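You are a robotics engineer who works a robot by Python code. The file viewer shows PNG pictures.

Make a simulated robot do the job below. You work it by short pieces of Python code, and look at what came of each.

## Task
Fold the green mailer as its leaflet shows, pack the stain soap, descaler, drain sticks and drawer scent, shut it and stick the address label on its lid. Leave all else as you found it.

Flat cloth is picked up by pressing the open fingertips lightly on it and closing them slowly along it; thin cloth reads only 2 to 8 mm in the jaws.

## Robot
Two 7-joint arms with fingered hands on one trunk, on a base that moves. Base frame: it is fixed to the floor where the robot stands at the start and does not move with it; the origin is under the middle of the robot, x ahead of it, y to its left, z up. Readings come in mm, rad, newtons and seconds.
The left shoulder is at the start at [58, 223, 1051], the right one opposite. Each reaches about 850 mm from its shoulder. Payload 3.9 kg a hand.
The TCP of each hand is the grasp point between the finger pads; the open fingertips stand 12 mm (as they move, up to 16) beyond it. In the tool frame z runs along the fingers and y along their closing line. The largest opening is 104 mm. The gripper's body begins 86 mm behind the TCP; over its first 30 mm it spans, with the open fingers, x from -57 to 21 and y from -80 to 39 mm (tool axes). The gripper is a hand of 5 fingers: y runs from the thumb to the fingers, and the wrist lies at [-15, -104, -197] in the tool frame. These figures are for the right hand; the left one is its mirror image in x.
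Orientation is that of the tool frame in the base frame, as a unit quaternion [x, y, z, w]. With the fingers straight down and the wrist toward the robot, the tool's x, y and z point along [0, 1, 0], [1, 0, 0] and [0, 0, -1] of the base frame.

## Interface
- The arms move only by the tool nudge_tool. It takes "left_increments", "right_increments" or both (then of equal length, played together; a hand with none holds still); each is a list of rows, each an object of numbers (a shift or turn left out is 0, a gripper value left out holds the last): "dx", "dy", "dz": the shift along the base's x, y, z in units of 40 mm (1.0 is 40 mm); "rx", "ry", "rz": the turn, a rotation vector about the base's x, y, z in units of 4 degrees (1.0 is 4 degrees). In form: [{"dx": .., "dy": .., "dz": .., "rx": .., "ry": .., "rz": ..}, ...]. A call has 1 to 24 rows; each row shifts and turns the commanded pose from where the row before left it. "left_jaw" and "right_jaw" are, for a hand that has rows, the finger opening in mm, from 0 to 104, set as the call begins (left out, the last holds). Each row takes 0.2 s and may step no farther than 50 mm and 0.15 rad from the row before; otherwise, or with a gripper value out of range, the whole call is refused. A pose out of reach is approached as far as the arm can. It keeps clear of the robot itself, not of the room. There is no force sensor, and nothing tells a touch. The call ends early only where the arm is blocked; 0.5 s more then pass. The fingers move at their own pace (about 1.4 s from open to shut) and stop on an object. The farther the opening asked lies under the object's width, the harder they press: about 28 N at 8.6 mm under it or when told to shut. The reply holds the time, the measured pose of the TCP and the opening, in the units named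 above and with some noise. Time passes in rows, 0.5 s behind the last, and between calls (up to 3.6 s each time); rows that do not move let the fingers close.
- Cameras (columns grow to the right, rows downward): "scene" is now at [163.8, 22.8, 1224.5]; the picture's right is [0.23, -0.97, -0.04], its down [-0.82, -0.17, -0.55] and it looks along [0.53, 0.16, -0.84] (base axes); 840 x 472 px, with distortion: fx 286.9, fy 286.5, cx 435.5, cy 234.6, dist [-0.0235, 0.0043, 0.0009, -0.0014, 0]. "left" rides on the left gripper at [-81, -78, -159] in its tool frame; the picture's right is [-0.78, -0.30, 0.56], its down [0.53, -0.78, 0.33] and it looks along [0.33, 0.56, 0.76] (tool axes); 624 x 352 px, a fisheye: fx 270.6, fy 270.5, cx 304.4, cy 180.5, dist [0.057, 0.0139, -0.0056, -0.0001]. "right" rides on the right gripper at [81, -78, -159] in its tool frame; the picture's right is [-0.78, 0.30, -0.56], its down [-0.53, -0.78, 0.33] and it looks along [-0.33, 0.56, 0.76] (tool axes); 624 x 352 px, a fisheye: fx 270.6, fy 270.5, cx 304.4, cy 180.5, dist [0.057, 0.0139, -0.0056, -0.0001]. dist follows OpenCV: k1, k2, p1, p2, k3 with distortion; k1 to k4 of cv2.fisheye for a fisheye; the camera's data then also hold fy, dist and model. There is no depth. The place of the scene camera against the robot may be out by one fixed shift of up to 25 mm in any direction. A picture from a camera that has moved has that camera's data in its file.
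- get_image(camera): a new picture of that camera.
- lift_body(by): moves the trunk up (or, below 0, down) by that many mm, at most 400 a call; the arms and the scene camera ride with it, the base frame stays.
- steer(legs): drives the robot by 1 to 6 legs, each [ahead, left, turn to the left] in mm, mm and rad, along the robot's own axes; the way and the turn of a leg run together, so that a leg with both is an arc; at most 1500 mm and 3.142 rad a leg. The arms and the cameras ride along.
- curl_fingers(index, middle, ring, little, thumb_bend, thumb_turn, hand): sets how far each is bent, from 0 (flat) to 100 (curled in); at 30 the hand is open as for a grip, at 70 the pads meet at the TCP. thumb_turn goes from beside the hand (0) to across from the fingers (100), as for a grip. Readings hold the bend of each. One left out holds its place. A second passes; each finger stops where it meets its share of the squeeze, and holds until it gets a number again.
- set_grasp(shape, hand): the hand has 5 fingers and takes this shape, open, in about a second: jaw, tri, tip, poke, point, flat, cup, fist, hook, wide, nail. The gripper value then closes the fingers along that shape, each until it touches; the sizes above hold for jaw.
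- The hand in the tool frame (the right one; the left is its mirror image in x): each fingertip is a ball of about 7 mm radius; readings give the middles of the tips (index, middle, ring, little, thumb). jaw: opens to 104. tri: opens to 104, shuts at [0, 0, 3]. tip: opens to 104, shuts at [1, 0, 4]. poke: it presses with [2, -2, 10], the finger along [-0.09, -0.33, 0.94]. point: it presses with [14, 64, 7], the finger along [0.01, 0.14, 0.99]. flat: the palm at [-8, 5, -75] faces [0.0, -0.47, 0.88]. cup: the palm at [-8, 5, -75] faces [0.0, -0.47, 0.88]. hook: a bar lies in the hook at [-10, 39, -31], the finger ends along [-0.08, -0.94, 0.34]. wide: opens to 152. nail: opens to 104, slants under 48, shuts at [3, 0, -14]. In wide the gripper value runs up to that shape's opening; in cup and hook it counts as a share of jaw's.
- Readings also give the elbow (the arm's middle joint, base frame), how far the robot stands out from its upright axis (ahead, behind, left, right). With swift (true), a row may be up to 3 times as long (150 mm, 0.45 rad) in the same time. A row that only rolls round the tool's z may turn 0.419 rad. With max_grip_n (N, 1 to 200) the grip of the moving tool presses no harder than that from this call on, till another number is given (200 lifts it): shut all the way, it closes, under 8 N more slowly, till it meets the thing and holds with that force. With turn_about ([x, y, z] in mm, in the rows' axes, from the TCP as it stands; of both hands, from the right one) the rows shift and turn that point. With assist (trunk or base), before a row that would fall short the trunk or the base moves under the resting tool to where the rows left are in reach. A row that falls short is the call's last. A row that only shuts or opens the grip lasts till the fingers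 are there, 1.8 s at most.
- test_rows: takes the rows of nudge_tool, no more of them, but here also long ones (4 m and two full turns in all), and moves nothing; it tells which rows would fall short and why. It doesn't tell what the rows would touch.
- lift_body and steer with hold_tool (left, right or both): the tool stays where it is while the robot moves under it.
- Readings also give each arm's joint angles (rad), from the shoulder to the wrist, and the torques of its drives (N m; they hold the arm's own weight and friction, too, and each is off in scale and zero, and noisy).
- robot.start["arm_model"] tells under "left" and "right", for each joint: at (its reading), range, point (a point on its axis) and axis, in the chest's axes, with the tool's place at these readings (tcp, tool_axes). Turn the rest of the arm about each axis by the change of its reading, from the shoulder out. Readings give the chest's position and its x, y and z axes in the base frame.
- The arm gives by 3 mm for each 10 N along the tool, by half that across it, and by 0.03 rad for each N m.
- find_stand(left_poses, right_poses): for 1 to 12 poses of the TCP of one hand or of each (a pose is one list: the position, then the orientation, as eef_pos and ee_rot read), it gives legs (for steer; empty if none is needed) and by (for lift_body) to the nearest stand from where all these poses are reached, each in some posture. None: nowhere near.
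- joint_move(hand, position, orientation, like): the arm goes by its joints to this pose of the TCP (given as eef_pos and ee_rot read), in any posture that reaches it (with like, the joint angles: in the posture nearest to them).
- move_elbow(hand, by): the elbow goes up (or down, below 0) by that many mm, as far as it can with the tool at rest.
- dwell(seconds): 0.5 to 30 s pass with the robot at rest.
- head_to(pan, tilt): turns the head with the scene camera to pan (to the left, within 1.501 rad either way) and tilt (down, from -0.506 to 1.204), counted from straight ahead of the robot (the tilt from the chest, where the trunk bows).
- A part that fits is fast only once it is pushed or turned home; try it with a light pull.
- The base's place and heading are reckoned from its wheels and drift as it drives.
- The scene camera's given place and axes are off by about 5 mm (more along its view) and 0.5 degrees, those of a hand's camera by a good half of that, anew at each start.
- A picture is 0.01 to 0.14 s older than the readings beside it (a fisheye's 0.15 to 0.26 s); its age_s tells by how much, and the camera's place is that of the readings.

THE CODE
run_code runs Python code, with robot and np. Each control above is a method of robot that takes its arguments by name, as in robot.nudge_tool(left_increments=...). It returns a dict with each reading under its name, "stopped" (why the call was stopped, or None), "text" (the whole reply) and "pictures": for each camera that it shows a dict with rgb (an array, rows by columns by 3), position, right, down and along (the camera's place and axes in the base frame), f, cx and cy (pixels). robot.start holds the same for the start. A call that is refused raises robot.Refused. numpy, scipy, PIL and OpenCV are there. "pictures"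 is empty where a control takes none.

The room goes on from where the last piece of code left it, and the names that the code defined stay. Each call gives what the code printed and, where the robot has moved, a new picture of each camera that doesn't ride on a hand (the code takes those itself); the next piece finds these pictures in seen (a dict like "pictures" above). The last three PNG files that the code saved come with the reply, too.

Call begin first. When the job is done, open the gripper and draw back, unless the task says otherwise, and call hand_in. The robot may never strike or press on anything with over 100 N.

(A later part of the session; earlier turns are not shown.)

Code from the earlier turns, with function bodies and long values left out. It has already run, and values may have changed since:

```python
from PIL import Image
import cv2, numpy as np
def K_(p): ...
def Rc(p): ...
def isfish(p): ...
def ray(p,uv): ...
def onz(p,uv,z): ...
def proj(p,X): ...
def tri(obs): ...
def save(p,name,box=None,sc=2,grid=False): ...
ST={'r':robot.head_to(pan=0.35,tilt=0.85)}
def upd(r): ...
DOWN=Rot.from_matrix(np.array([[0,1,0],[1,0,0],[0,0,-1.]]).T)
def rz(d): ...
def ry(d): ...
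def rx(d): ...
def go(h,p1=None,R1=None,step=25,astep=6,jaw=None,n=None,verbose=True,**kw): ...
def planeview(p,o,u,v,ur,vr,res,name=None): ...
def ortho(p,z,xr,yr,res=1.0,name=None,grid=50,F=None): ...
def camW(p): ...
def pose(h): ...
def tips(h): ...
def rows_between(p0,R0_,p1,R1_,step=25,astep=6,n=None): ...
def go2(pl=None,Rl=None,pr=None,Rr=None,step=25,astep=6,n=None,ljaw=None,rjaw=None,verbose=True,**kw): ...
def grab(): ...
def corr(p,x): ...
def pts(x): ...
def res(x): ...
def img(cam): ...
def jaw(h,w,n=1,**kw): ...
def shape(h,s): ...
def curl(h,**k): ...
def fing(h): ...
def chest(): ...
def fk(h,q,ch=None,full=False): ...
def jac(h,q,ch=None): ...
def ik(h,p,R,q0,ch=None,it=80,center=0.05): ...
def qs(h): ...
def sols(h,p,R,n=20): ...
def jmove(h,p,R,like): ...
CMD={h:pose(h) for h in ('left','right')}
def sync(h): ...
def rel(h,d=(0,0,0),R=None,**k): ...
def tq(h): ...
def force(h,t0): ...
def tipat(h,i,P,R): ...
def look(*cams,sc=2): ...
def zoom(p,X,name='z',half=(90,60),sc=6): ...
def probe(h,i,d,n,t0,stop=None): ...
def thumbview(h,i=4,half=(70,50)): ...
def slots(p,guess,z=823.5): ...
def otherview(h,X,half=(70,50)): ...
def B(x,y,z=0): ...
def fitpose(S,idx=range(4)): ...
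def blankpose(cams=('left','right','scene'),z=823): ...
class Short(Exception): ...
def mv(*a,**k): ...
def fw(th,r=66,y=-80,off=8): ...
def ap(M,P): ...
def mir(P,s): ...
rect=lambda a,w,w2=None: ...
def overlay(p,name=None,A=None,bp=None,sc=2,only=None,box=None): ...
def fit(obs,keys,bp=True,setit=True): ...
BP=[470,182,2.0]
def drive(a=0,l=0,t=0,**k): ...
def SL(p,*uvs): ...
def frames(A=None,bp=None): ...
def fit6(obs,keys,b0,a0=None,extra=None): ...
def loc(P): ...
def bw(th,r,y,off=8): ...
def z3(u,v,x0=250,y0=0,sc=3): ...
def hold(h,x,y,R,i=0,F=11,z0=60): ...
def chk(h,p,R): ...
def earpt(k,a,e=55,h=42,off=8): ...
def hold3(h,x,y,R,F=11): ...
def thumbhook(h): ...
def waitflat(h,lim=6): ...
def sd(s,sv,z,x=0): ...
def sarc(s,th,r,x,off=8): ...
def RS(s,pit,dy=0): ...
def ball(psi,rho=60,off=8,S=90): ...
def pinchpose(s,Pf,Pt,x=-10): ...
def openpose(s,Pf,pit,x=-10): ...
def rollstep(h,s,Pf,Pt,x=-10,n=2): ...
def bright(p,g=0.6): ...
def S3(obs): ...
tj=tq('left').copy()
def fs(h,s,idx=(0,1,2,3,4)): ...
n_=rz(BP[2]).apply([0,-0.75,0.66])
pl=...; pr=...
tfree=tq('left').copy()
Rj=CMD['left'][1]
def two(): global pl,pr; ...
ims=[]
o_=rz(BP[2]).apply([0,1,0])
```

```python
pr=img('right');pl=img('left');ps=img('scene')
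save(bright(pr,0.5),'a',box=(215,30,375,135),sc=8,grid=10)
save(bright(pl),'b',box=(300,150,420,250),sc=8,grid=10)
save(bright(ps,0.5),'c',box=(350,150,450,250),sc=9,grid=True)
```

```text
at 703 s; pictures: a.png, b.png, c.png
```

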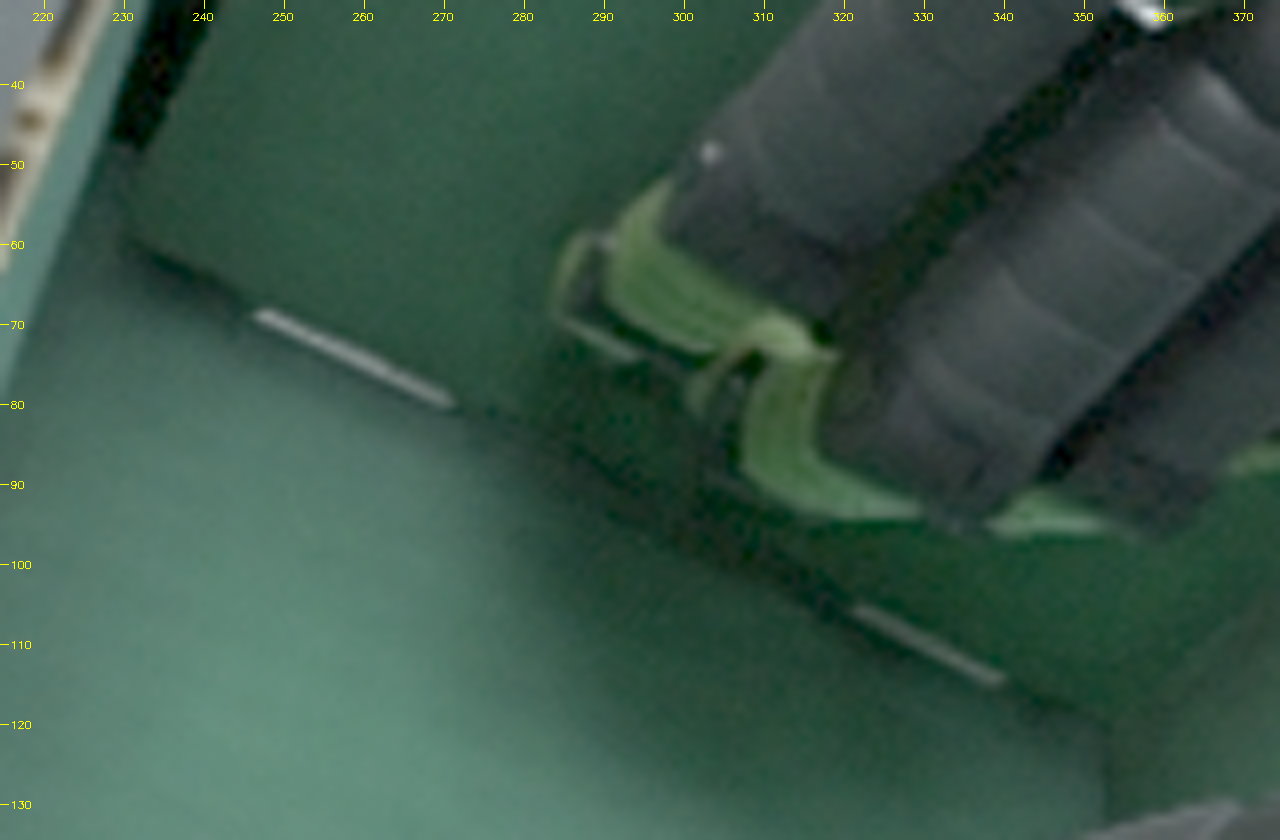

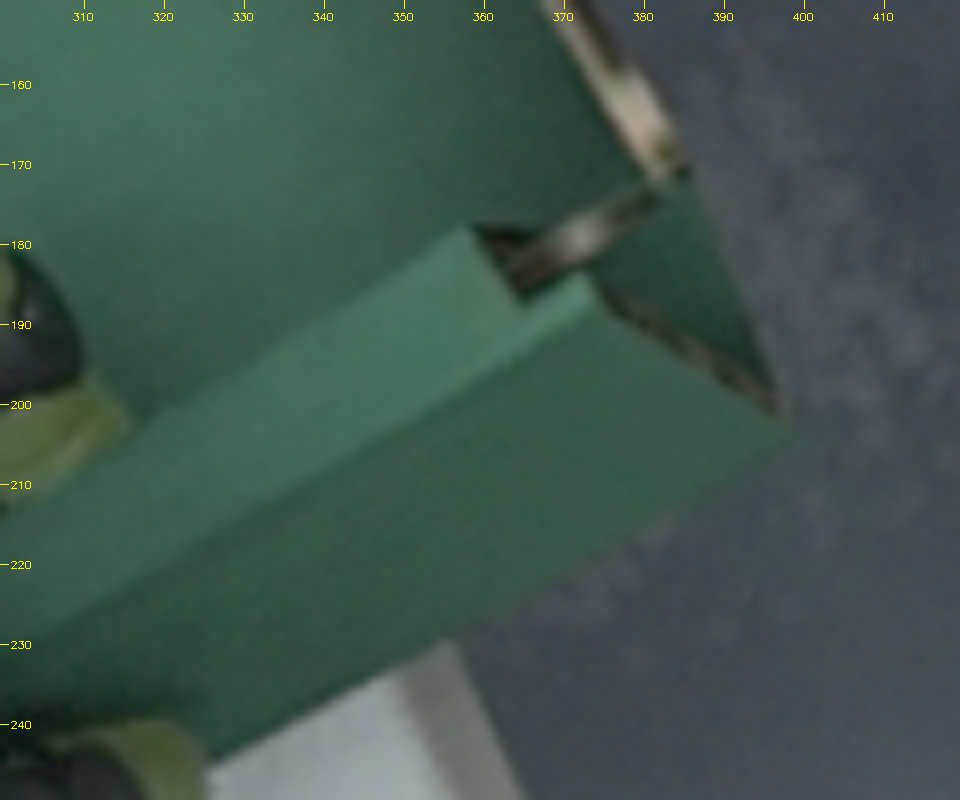

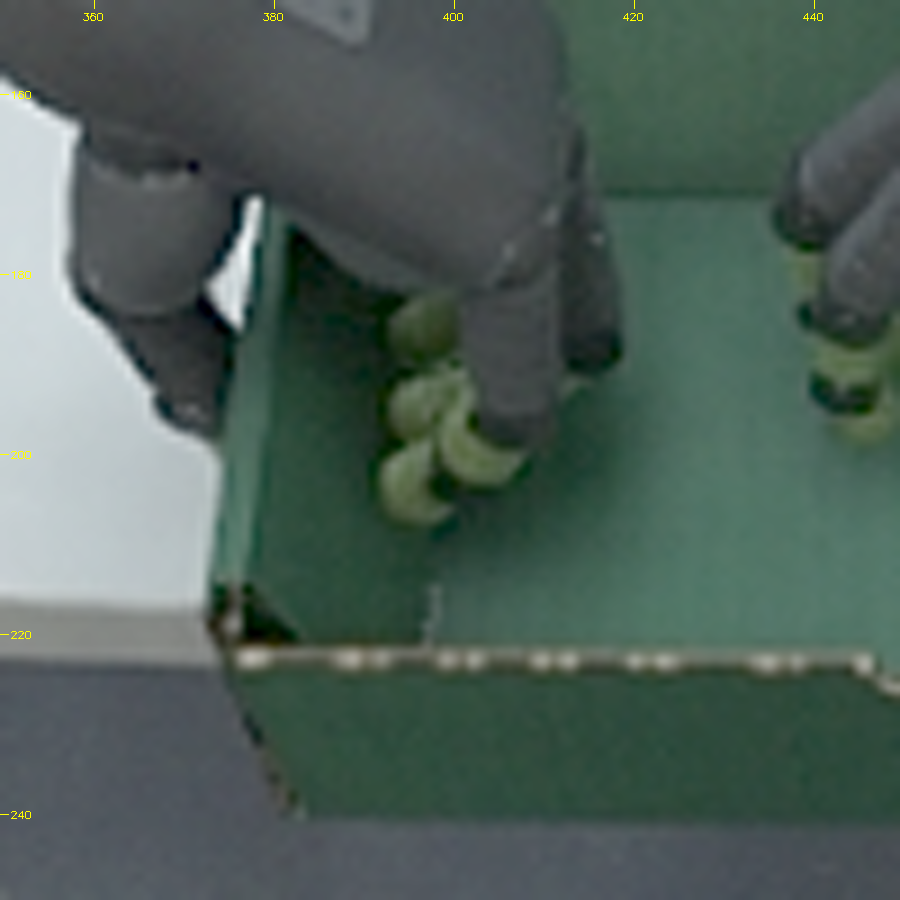

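```python
print('tab rear end',S3([(pr,(271,80)),(ps,(397.5,214))]))
for uv in ((246,68.5),(271,80),(321,105),(340,114.5),(230,59),(353,119)):
    l=loc(onz(pr,uv,825.5))[0];print(uv,round(l[0],1),round(120.5-l[1],1))
for uv in ((185.5,338),(236,340),(302.5,342.5),(335.5,341.5)):
    l=loc(onz(pr,uv,824))[0];print('slot R',uv,l.round(1))
print('inner top front',S3([(pl,(358,177.5)),(ps,(376.5,214))]))
print('outer top front',S3([(pl,(373.5,186)),(ps,(372.3,215))]))
print(loc(onz(pl,(398,202),822)),loc(onz(pl,(326,244),822)))
```

```text
tab rear end (array([-23.8,  22.9,   3.9]), [0.0, 0.0])
(246, 68.5) -49.1 22.4
(271, 80) -23.6 22.4
(321, 105) 33.6 23.2
(340, 114.5) 58.5 22.8
(230, 59) -65.4 19.6
(353, 119) 77.3 19.4
slot R (185.5, 338) [ -56.2 -113.3    2. ]
slot R (236, 340) [ -25.1 -112.7    2. ]
slot R (302.5, 342.5) [  24.  -114.7    2. ]
slot R (335.5, 341.5) [  54.2 -115.6    2. ]
inner top front (array([-67.2,   2.2,  74.9]), [0.2, 0.2])
outer top front (array([-70.5,  -4.9,  75. ]), [1.5, 1.5])
[[-71.321 124.654   0.   ]] [[ -3.917 124.267   0.   ]]
at 703 s; pictures: none, as the robot has not moved
```

```python
def tabs(p=None):
    p=p or img('right');a=p['rgb'].astype(float);sub=a[40:100,235:290]
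    m=sub[...,0]-0.6*sub[...,1];m=np.clip(m-np.percentile(m,50)-8,0,None)
    m[:,48:]=0
    if m.sum()<20: return None
    v,u=np.indices(m.shape);uv=((m*u).sum()/m.sum()+235,(m*v).sum()/m.sum()+40)
    l=loc(onz(p,uv,825.5))[0];return round(l[0],1),round(120.5-l[1],1),round(m.sum())
print(tabs(pr))
ims=[]
p0=CMD['left'][0].copy()
def RL(pit): return rz(BP[2]-90)*ry(pit)*DOWN
print(np.degrees((RL(10)*Rj.inv()).as_rotvec()))
for pit in (6,2,-2,-6):
    R=RL(pit);c=p0+Rj.apply([0,0,3])
    mv(left=(c-R.apply([0,0,3]),R),ljaw=0,v=False);jaw('left',0,2)
    ims.append(two())
    print(pit,ST['r']['left_grip_width'],fs('left',1),force('left',tfree).round(1),(CMD['left'][0]-pose('left')[0]).round(1),tabs(pr))
Image.fromarray(np.vstack(ims)).save('a.png')
```

```text
(np.float64(-37.8), np.float64(22.2), 437)
[0.034 0.002 0.   ]
6 17.3 [(21, 31), (22, 31), (21, 35), (20, 47), (-8, 36)] [ 0.9 -2.8 -1.9] [ 2.7 -0.1  2.2] (np.float64(-37.4), np.float64(21.6), 377)
2 16.8 [(21, 33), (22, 33), (21, 37), (19, 50), (-8, 36)] [ 0.8 -3.1 -2.3] [ 2.6 -0.2  1.3] (np.float64(-37.5), np.float64(21.3), 377)
-2 16.5 [(21, 34), (20, 36), (21, 38), (18, 50), (-7, 36)] [ 1.9 -1.9 -1.3] [ 3.2 -0.3  1.3] (np.float64(-37.5), np.float64(21.3), 364)
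-6 16.5 [(20, 37), (20, 37), (20, 40), (17, 51), (-7, 35)] [ 1.6 -1.4 -1.4] [ 3.7 -0.1  1. ] (np.float64(-37.9), np.float64(21.2), 423)
at 708 s; pictures: scene, a.png
```

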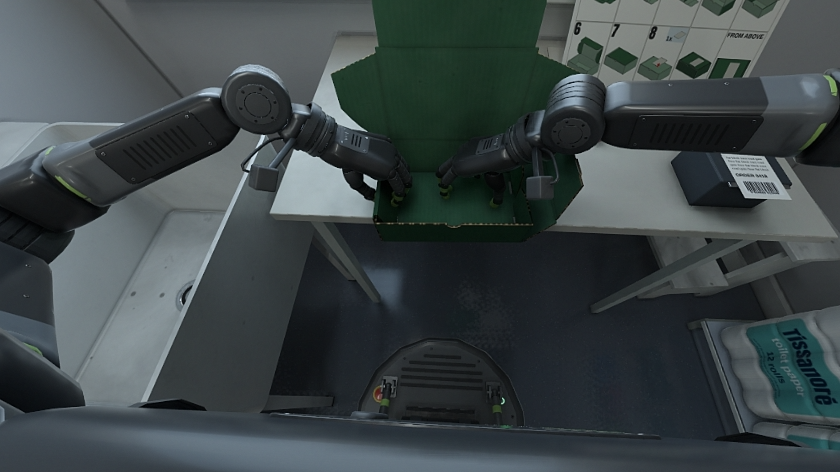

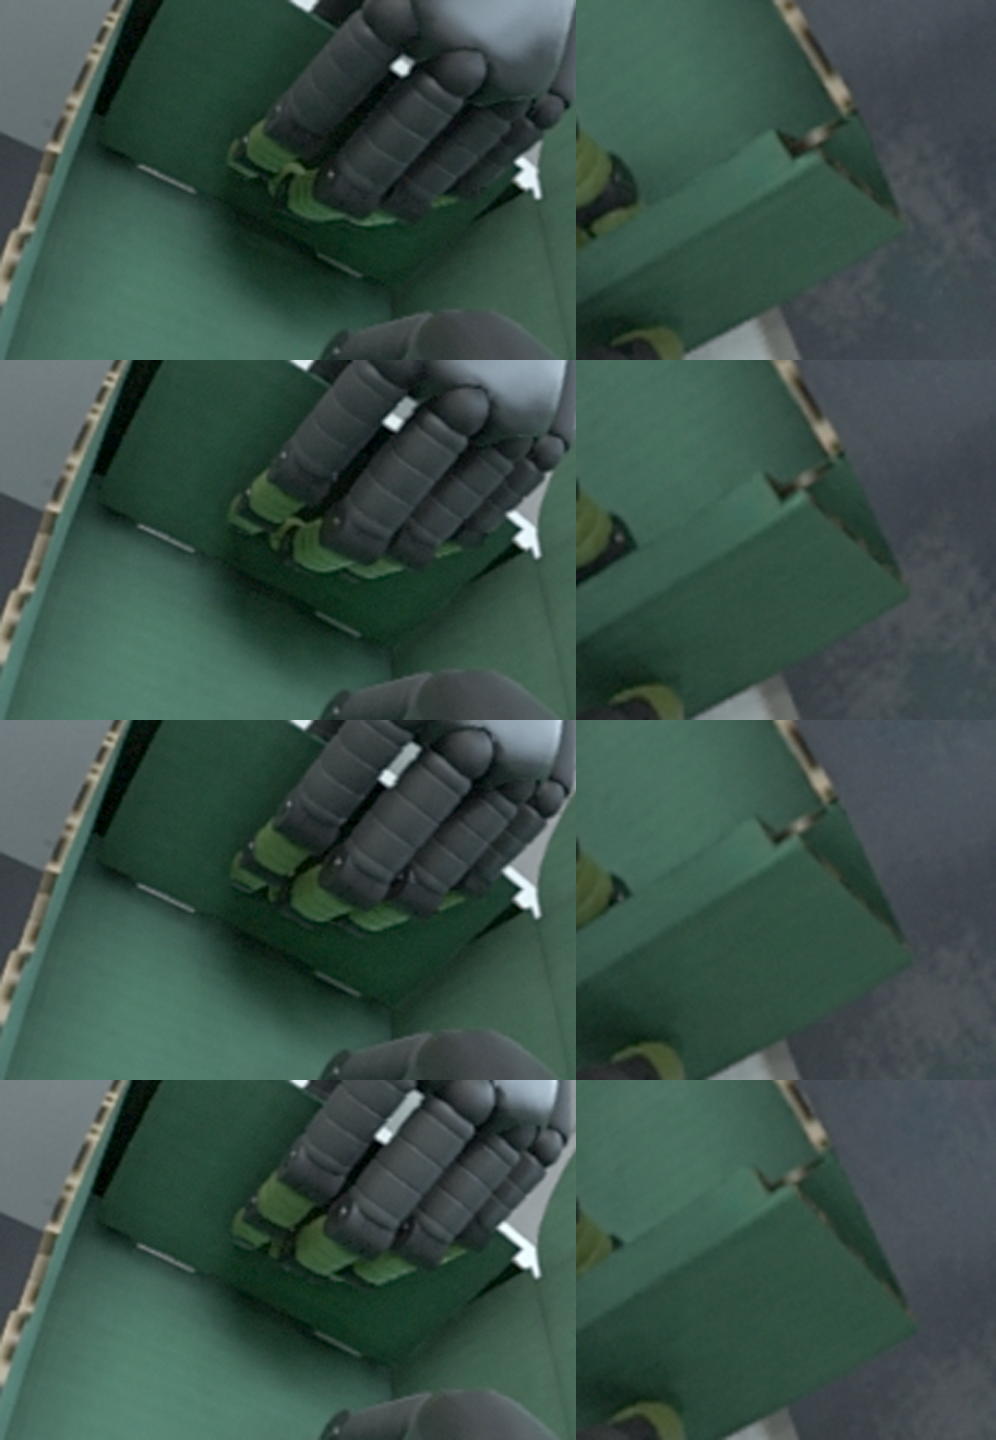

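```python
ims=[]
jaw('left',26,3);print(ST['r']['left_grip_width'],fs('left',1),tabs())
p,R,w,pit=pinchpose(1,(33,15),(-9,19),-4)
print(w,pit)
mv(left=(p,R),ljaw=28,step=4,astep=3,v=False)
print(ST['r']['left_grip_width'],fs('left',1),force('left',tfree).round(1),(CMD['left'][0]-pose('left')[0]).round(1),tabs());ims.append(two())
for w,d in ((20,3),(12,3),(0,2)):
    mv(left=(CMD['left'][0]+o_*d,R),ljaw=w,v=False);jaw('left',w,4)
    ims.append(two())
    print(w,ST['r']['left_grip_width'],fs('left',1),force('left',tfree).round(1),(CMD['left'][0]-pose('left')[0]).round(1),tabs(pr))
Image.fromarray(np.vstack(ims)).save('a.png')
```

```text
28.4 [(26, 37), (26, 37), (26, 40), (23, 52), (-12, 35)] (np.float64(-36.4), np.float64(25.0), 608)
28.190046219457976 5.440332031005506
28.5 [(33, 14), (34, 14), (32, 19), (33, 30), (-7, 19)] [0.6 0.1 0.9] [3.  0.3 0.2] (np.float64(-35.3), np.float64(23.5), 483)
20 18.5 [(26, 13), (26, 14), (26, 18), (25, 29), (-5, 17)] [ 0.3 -1.9 -1.3] [2.9 0.5 1.3] (np.float64(-38.6), np.float64(21.9), 324)
12 10.9 [(20, 14), (20, 14), (20, 18), (18, 30), (-6, 17)] [ 0.2 -2.4 -1.2] [2.9 0.2 1. ] (np.float64(-42.2), np.float64(18.9), 550)
0 5.4 [(15, 15), (16, 15), (18, 20), (16, 30), (-2, 19)] [-1.  -3.7 -2. ] [ 3.6  1.2 -0.1] (np.float64(-42.0), np.float64(16.3), 343)
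at 717 s; pictures: scene, a.png
```

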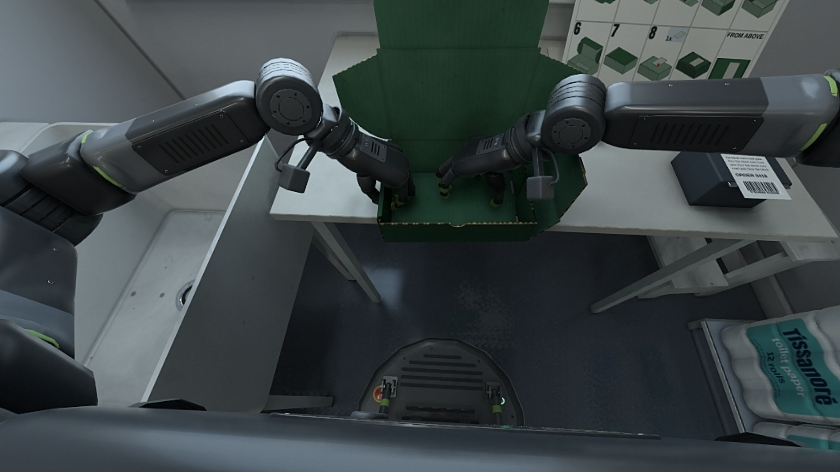

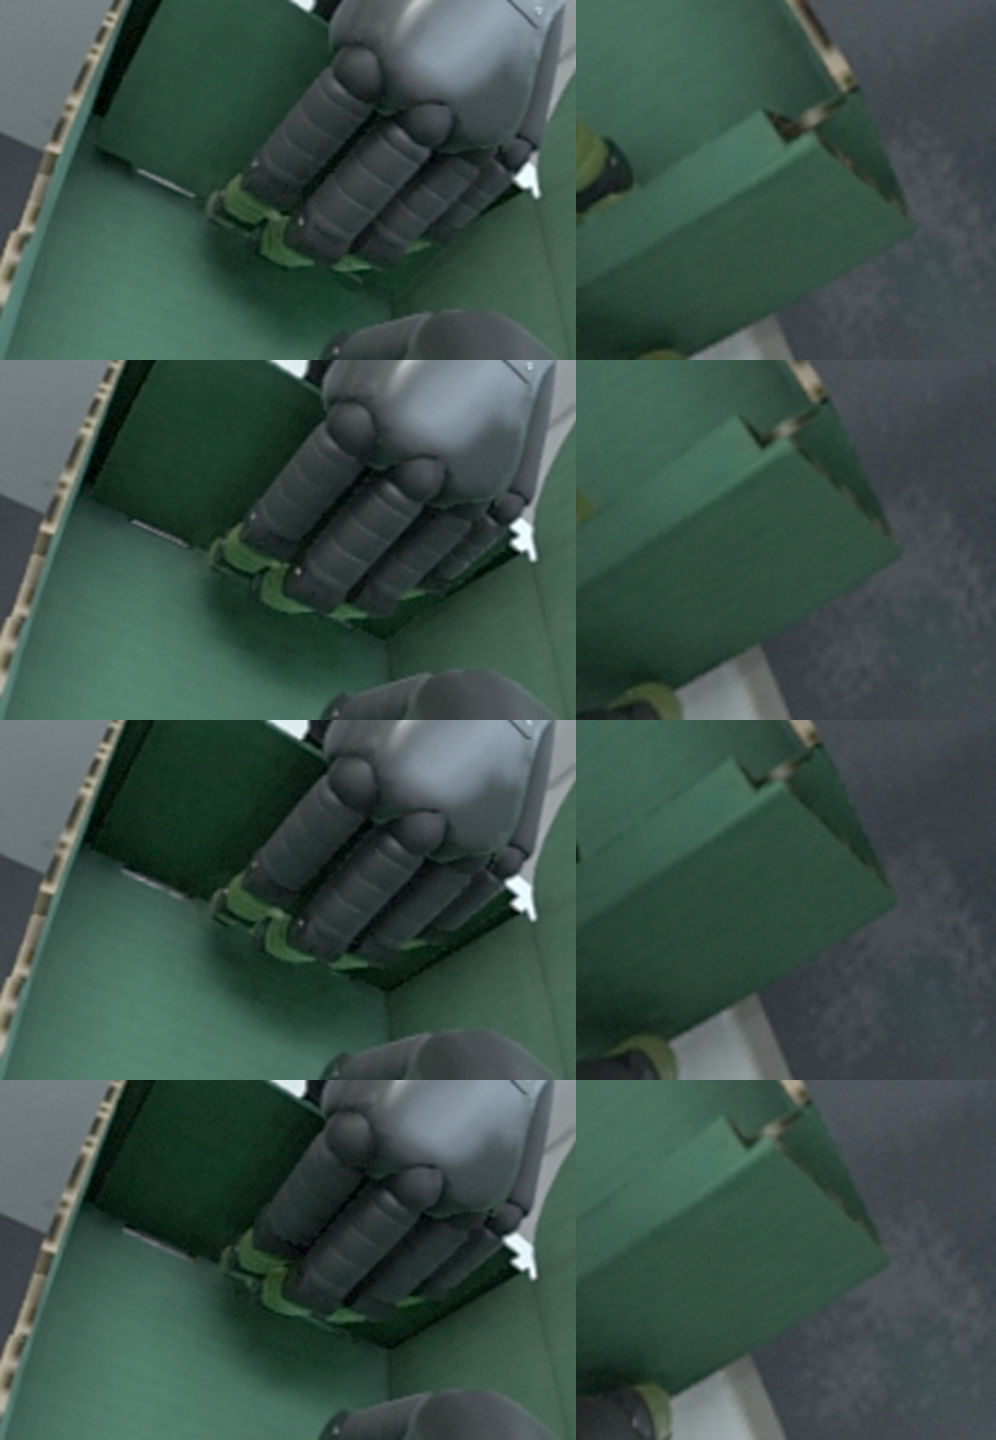

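```python
ims=[]
for w in (14,26,45):
    jaw('left',w,4)
    ims.append(two())
    print(w,ST['r']['left_grip_width'],fs('left',1),force('left',tfree).round(1),(CMD['left'][0]-pose('left')[0]).round(1),tabs(pr))
Image.fromarray(np.vstack(ims)).save('a.png')
save(bright(pr,0.5),'b',box=(215,30,375,135),sc=8,grid=10)
```

```text
14 16.2 [(17, 14), (18, 15), (19, 18), (21, 30), (-11, 18)] [ 1.6 -2.1 -0.8] [ 2.4 -0.3  0.4] (np.float64(-41.3), np.float64(16.3), 361)
26 27.4 [(24, 12), (24, 12), (25, 16), (27, 28), (-17, 18)] [ 0.3 -1.7 -0. ] [2.6 0.1 1.6] (np.float64(-40.6), np.float64(18.2), 200)
45 46.4 [(34, 11), (34, 11), (35, 15), (38, 27), (-27, 18)] [ 0.8 -1.8 -1.4] [2.6 0.  1.7] (np.float64(-37.2), np.float64(26.1), 409)
at 723 s; pictures: scene, a.png, b.png
```

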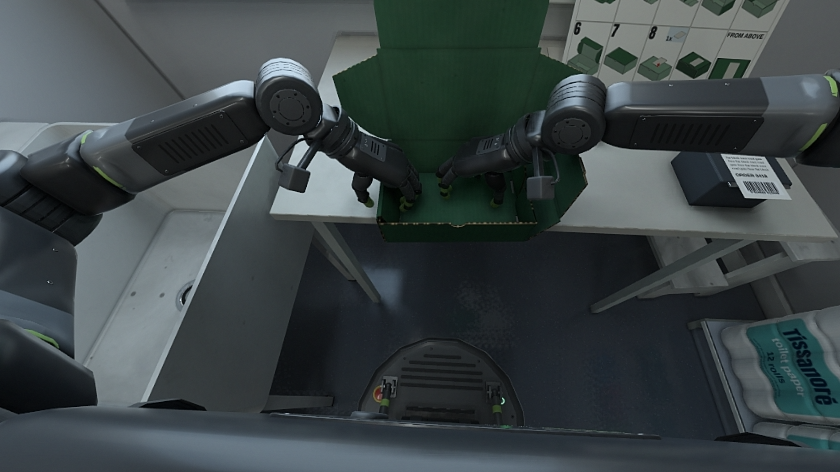

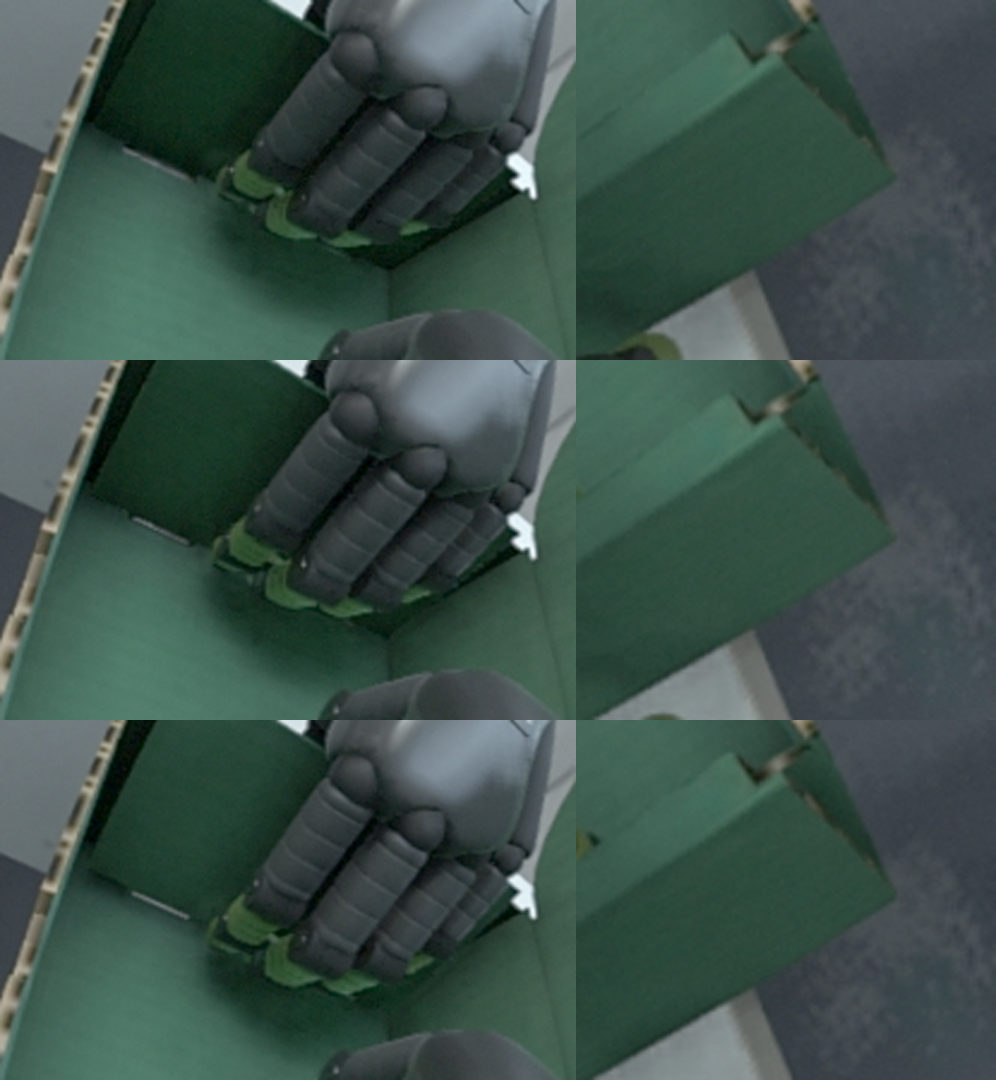

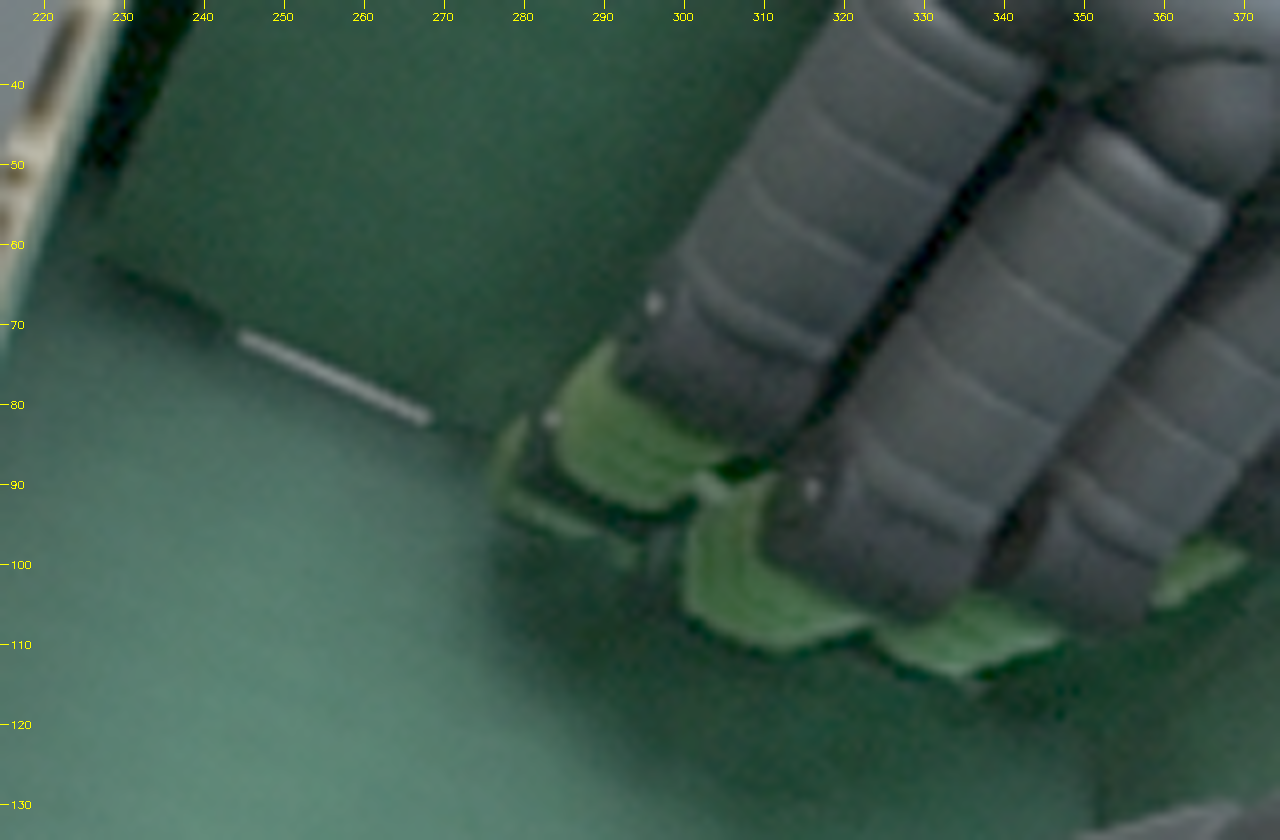

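```python
ims=[]
def rep(tag): 
    ims.append(two());print(tag,ST['r']['left_grip_width'],fs('left',1),force('left',tfree).round(1),(CMD['left'][0]-pose('left')[0]).round(1),tabs(pr))
R=CMD['left'][1]
mv(left=(CMD['left'][0]-o_*2+[0,0,1.5],R),ljaw=14,v=False);jaw('left',14,4);jaw('left',0,5);rep('shut')
jaw('left',13,4)
mv(left=(CMD['left'][0]+[0,0,12],R),step=4,v=False)
jaw('left',0,5);rep('higher')
for k in range(2):
    mv(left=(CMD['left'][0]+[0,0,-6],R),step=2,v=False);rep('down')
Image.fromarray(np.vstack(ims)).save('a.png')
save(bright(pr,0.5),'b',box=(215,30,375,135),sc=8,grid=10)
```

```text
shut 13.0 [(15, 15), (16, 17), (16, 18), (17, 30), (-2, 19)] [1.  1.2 0.5] [ 3.5 -1.9  2.4] (np.float64(-41.4), np.float64(16.4), 542)
higher 8.4 [(15, 26), (16, 26), (17, 29), (16, 44), (-3, 30)] [ 2.2 -3.  -2.1] [ 2.5 -0.7  2.7] (np.float64(-41.4), np.float64(16.7), 423)
down 7.7 [(15, 28), (16, 28), (16, 32), (16, 45), (-2, 32)] [ 0.8 -0.1  9. ] [ 2.7 -0.2 -5.2] (np.float64(-41.6), np.float64(16.9), 316)
down 8.2 [(18, 27), (17, 27), (17, 30), (17, 43), (-1, 30)] [ 0.9  2.4 19.8] [ 1.6  0.8 -9.5] (np.float64(-40.0), np.float64(16.7), 362)
at 732 s; pictures: scene, a.png, b.png
```

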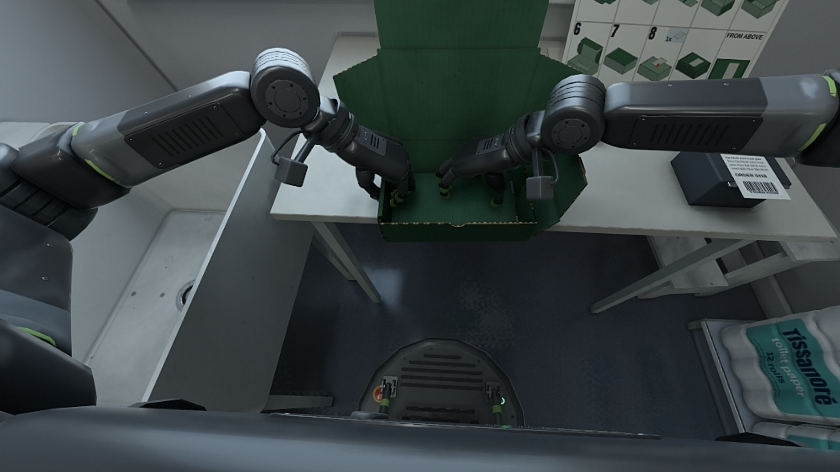

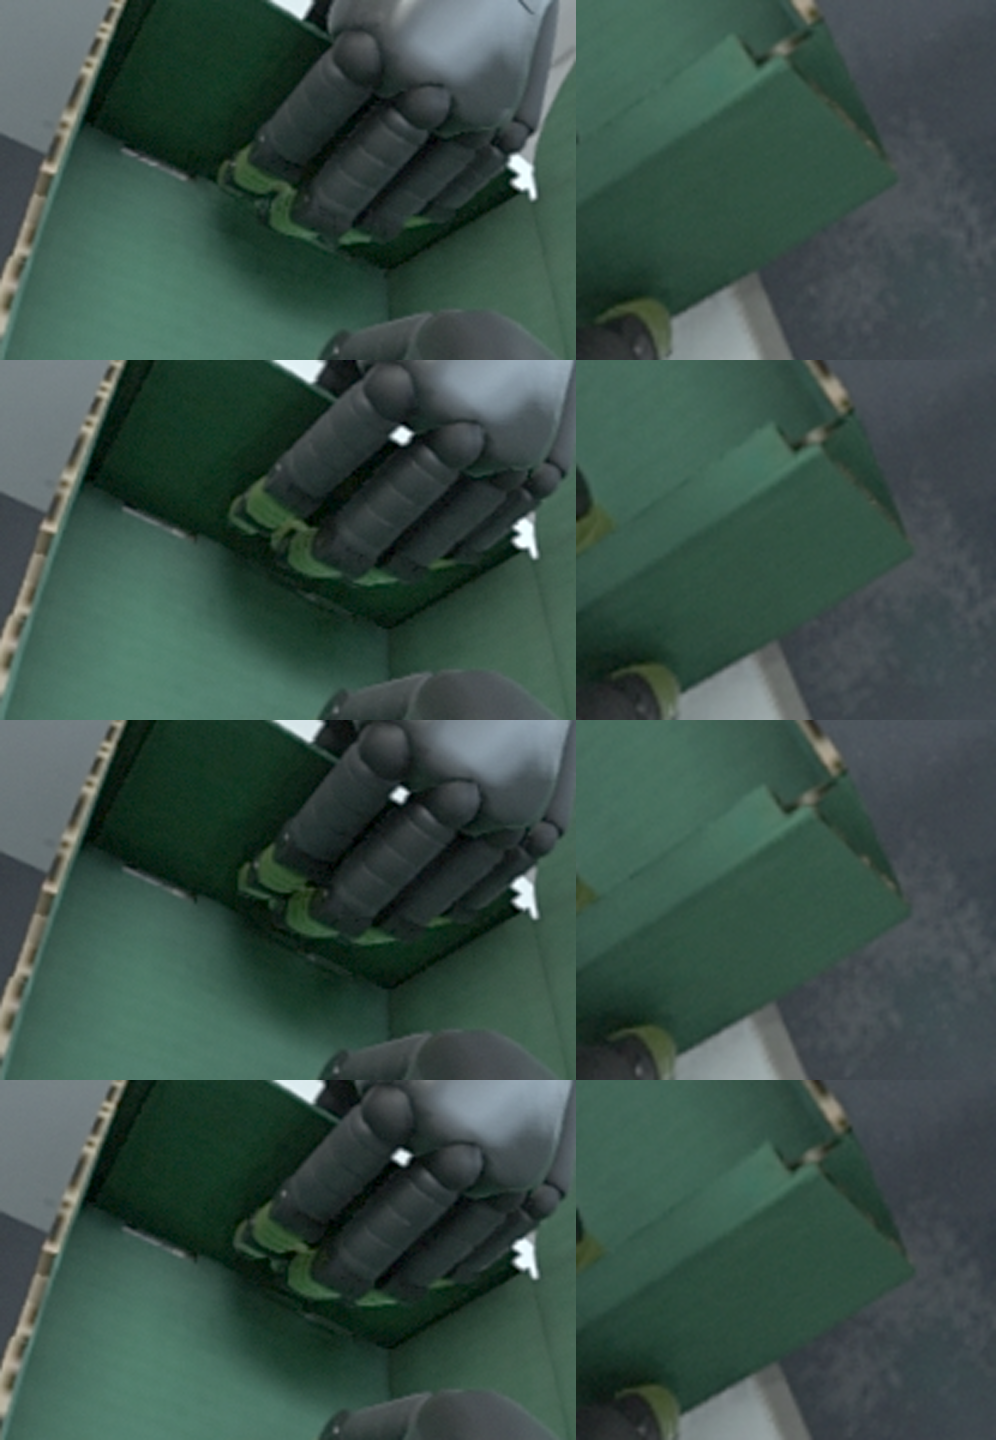

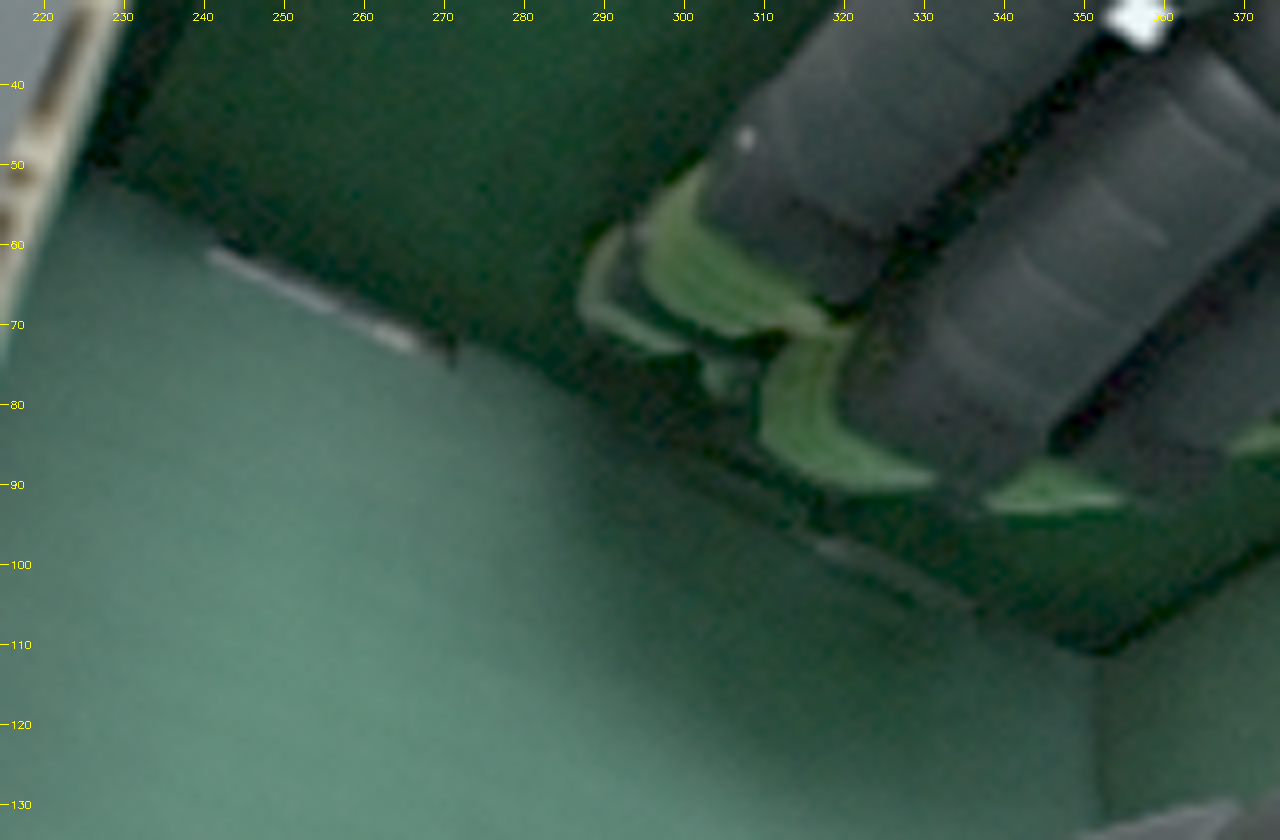

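```python
ims=[]
mv(left=(CMD['left'][0]+[0,0,5],R),step=3,v=False)
for w in (14,26,42):
    jaw('left',w,4);rep(w)
Image.fromarray(np.vstack(ims)).save('a.png')
save(bright(pr,0.5),'b',box=(215,30,375,135),sc=8,grid=10)
```

```text
14 16.2 [(17, 22), (18, 21), (18, 24), (18, 37), (-6, 25)] [ 0.7 -1.5 -0. ] [ 2.9 -1.7  0.7] (np.float64(-39.2), np.float64(15.2), 298)
26 27.9 [(25, 20), (26, 20), (25, 23), (28, 37), (-16, 26)] [ 0.9 -2.1 -0.8] [ 2.9 -1.7  0.6] (np.float64(-40.1), np.float64(20.9), 292)
42 41.8 [(34, 19), (33, 18), (33, 23), (35, 35), (-24, 25)] [ 0.7 -1.9 -1.2] [ 3.  -1.8  0.6] (np.float64(-37.6), np.float64(26.2), 435)
at 737 s; pictures: scene, a.png, b.png
```

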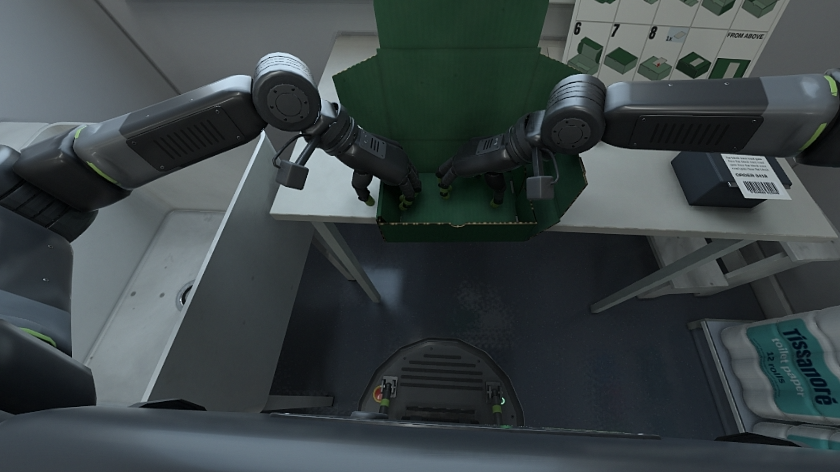

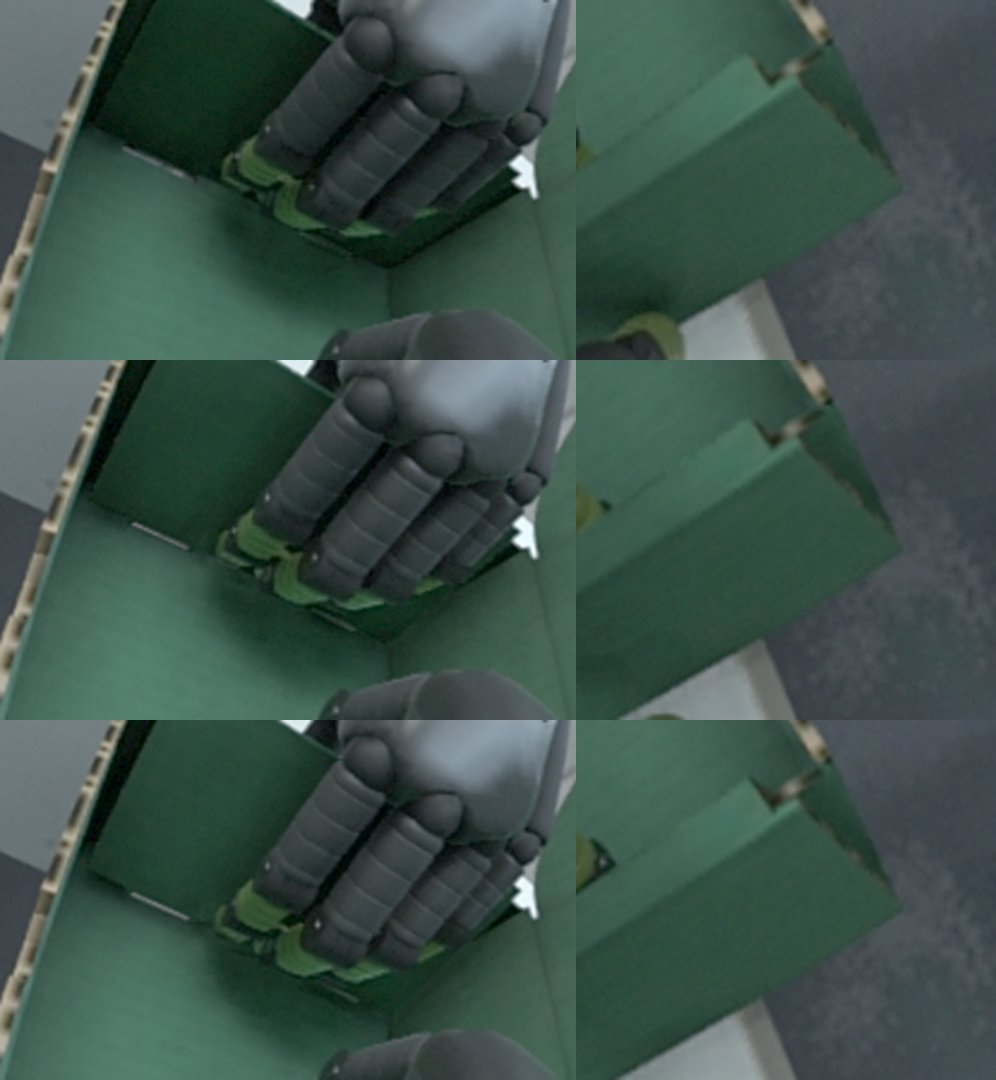

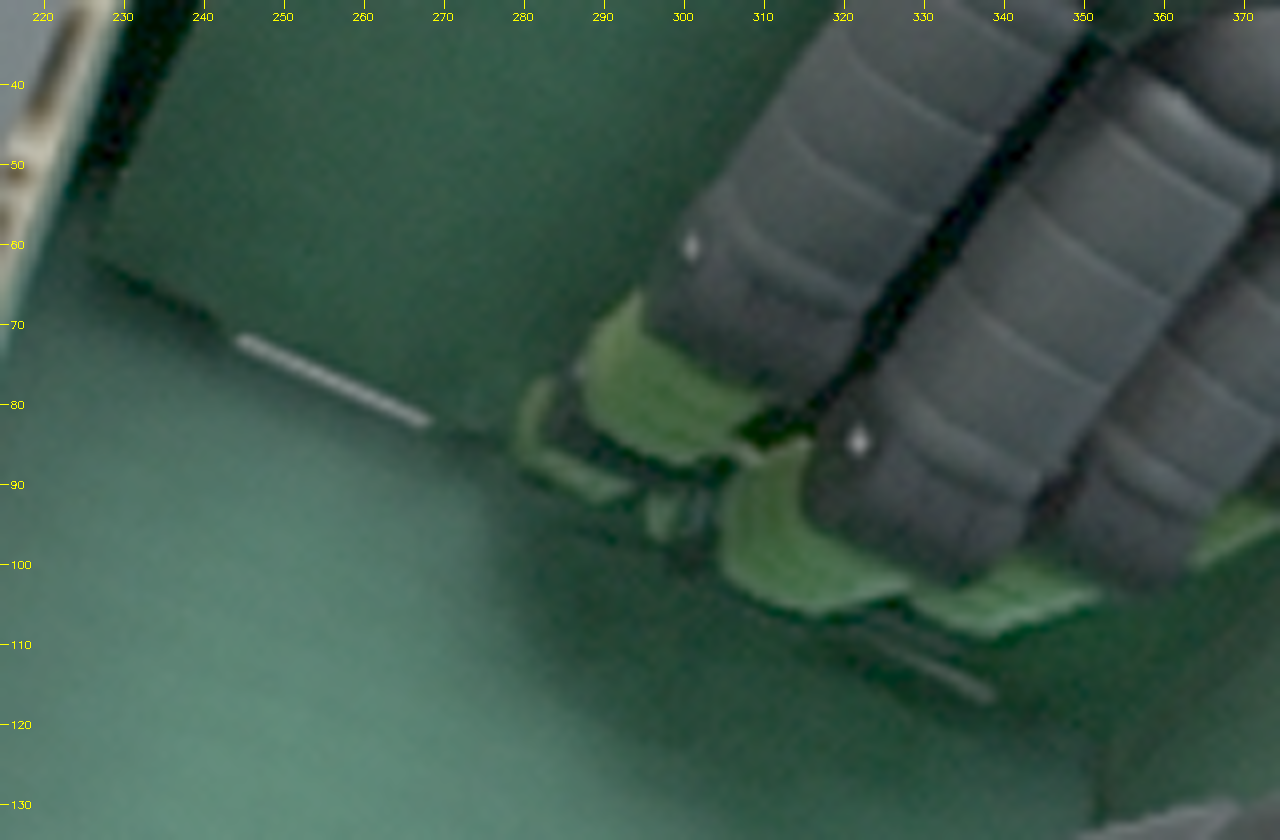

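```python
jaw('left',20,4)
Rr=CMD['right'][1]
mv(right=(CMD['right'][0]+[0,0,185],Rr),step=20,v=False)
pr=img('right');ps=img('scene');save(bright(pr),'a',sc=2)
R45=rz(BP[2]+45)*DOWN
print(chk('right',B(32,-255,195),R45),chk('right',B(32,-255,45),R45))
print(pose('right')[0],ST['r']['right_elbow'])
```

```text
ik [ 1.65  1.21 -1.23  1.93  1.75 -1.23 -0.1 ] e 0.0 m 0.58 elbow [ 164. -376. 1121.] wrist [ 389. -195. 1214.]
ik [ 1.27  1.23 -1.28  1.97  1.52 -0.91 -0.15] e 0.0 m 0.54 elbow [ 149. -380. 1074.] wrist [ 389. -195. 1064.]
None None
[ 413.491  111.664 1012.8  ] [355.0, -155.8, 1196.5]
at 741 s; pictures: scene, a.png
```

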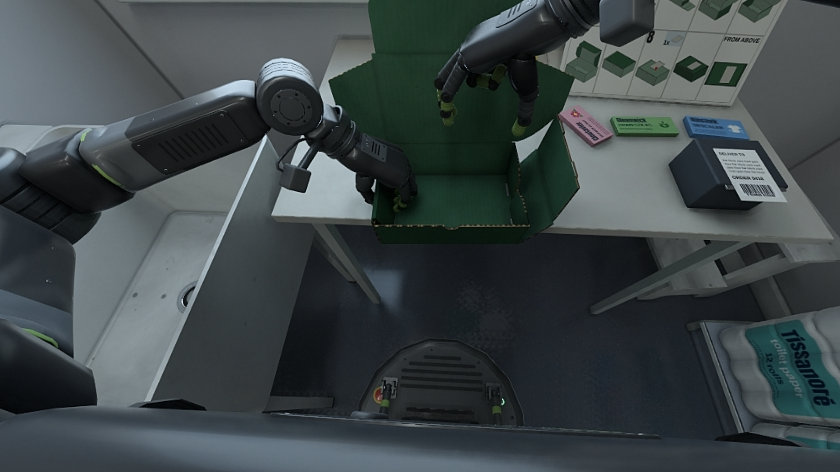

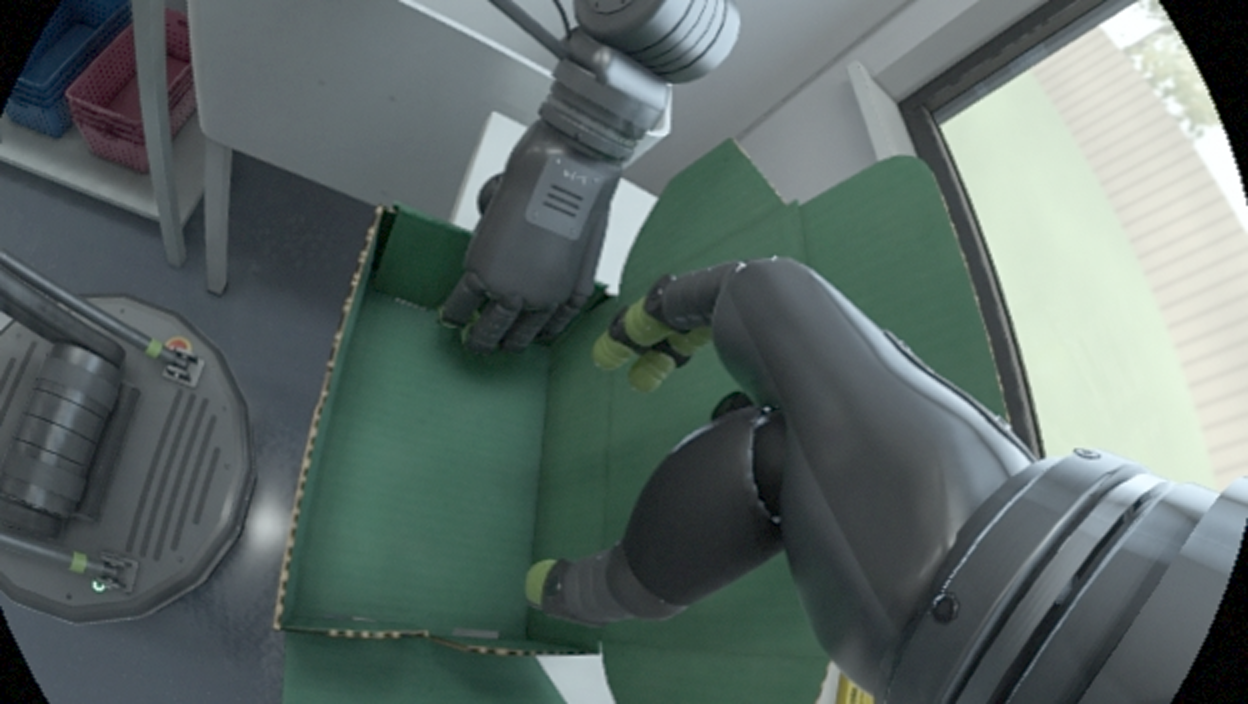

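```python
jaw('right',20,1)
mv(right=[(B(20,-255,200),R45),(B(32,-255,50),R45)],step=22,v=False)
robot.dwell(seconds=0.5)
pr=img('right');save(bright(pr),'a',sc=2,grid=40)
print(loc(pr['position']))
```

```text
[ -79.764 -257.323  209.185]
at 748 s; pictures: scene, a.png
```

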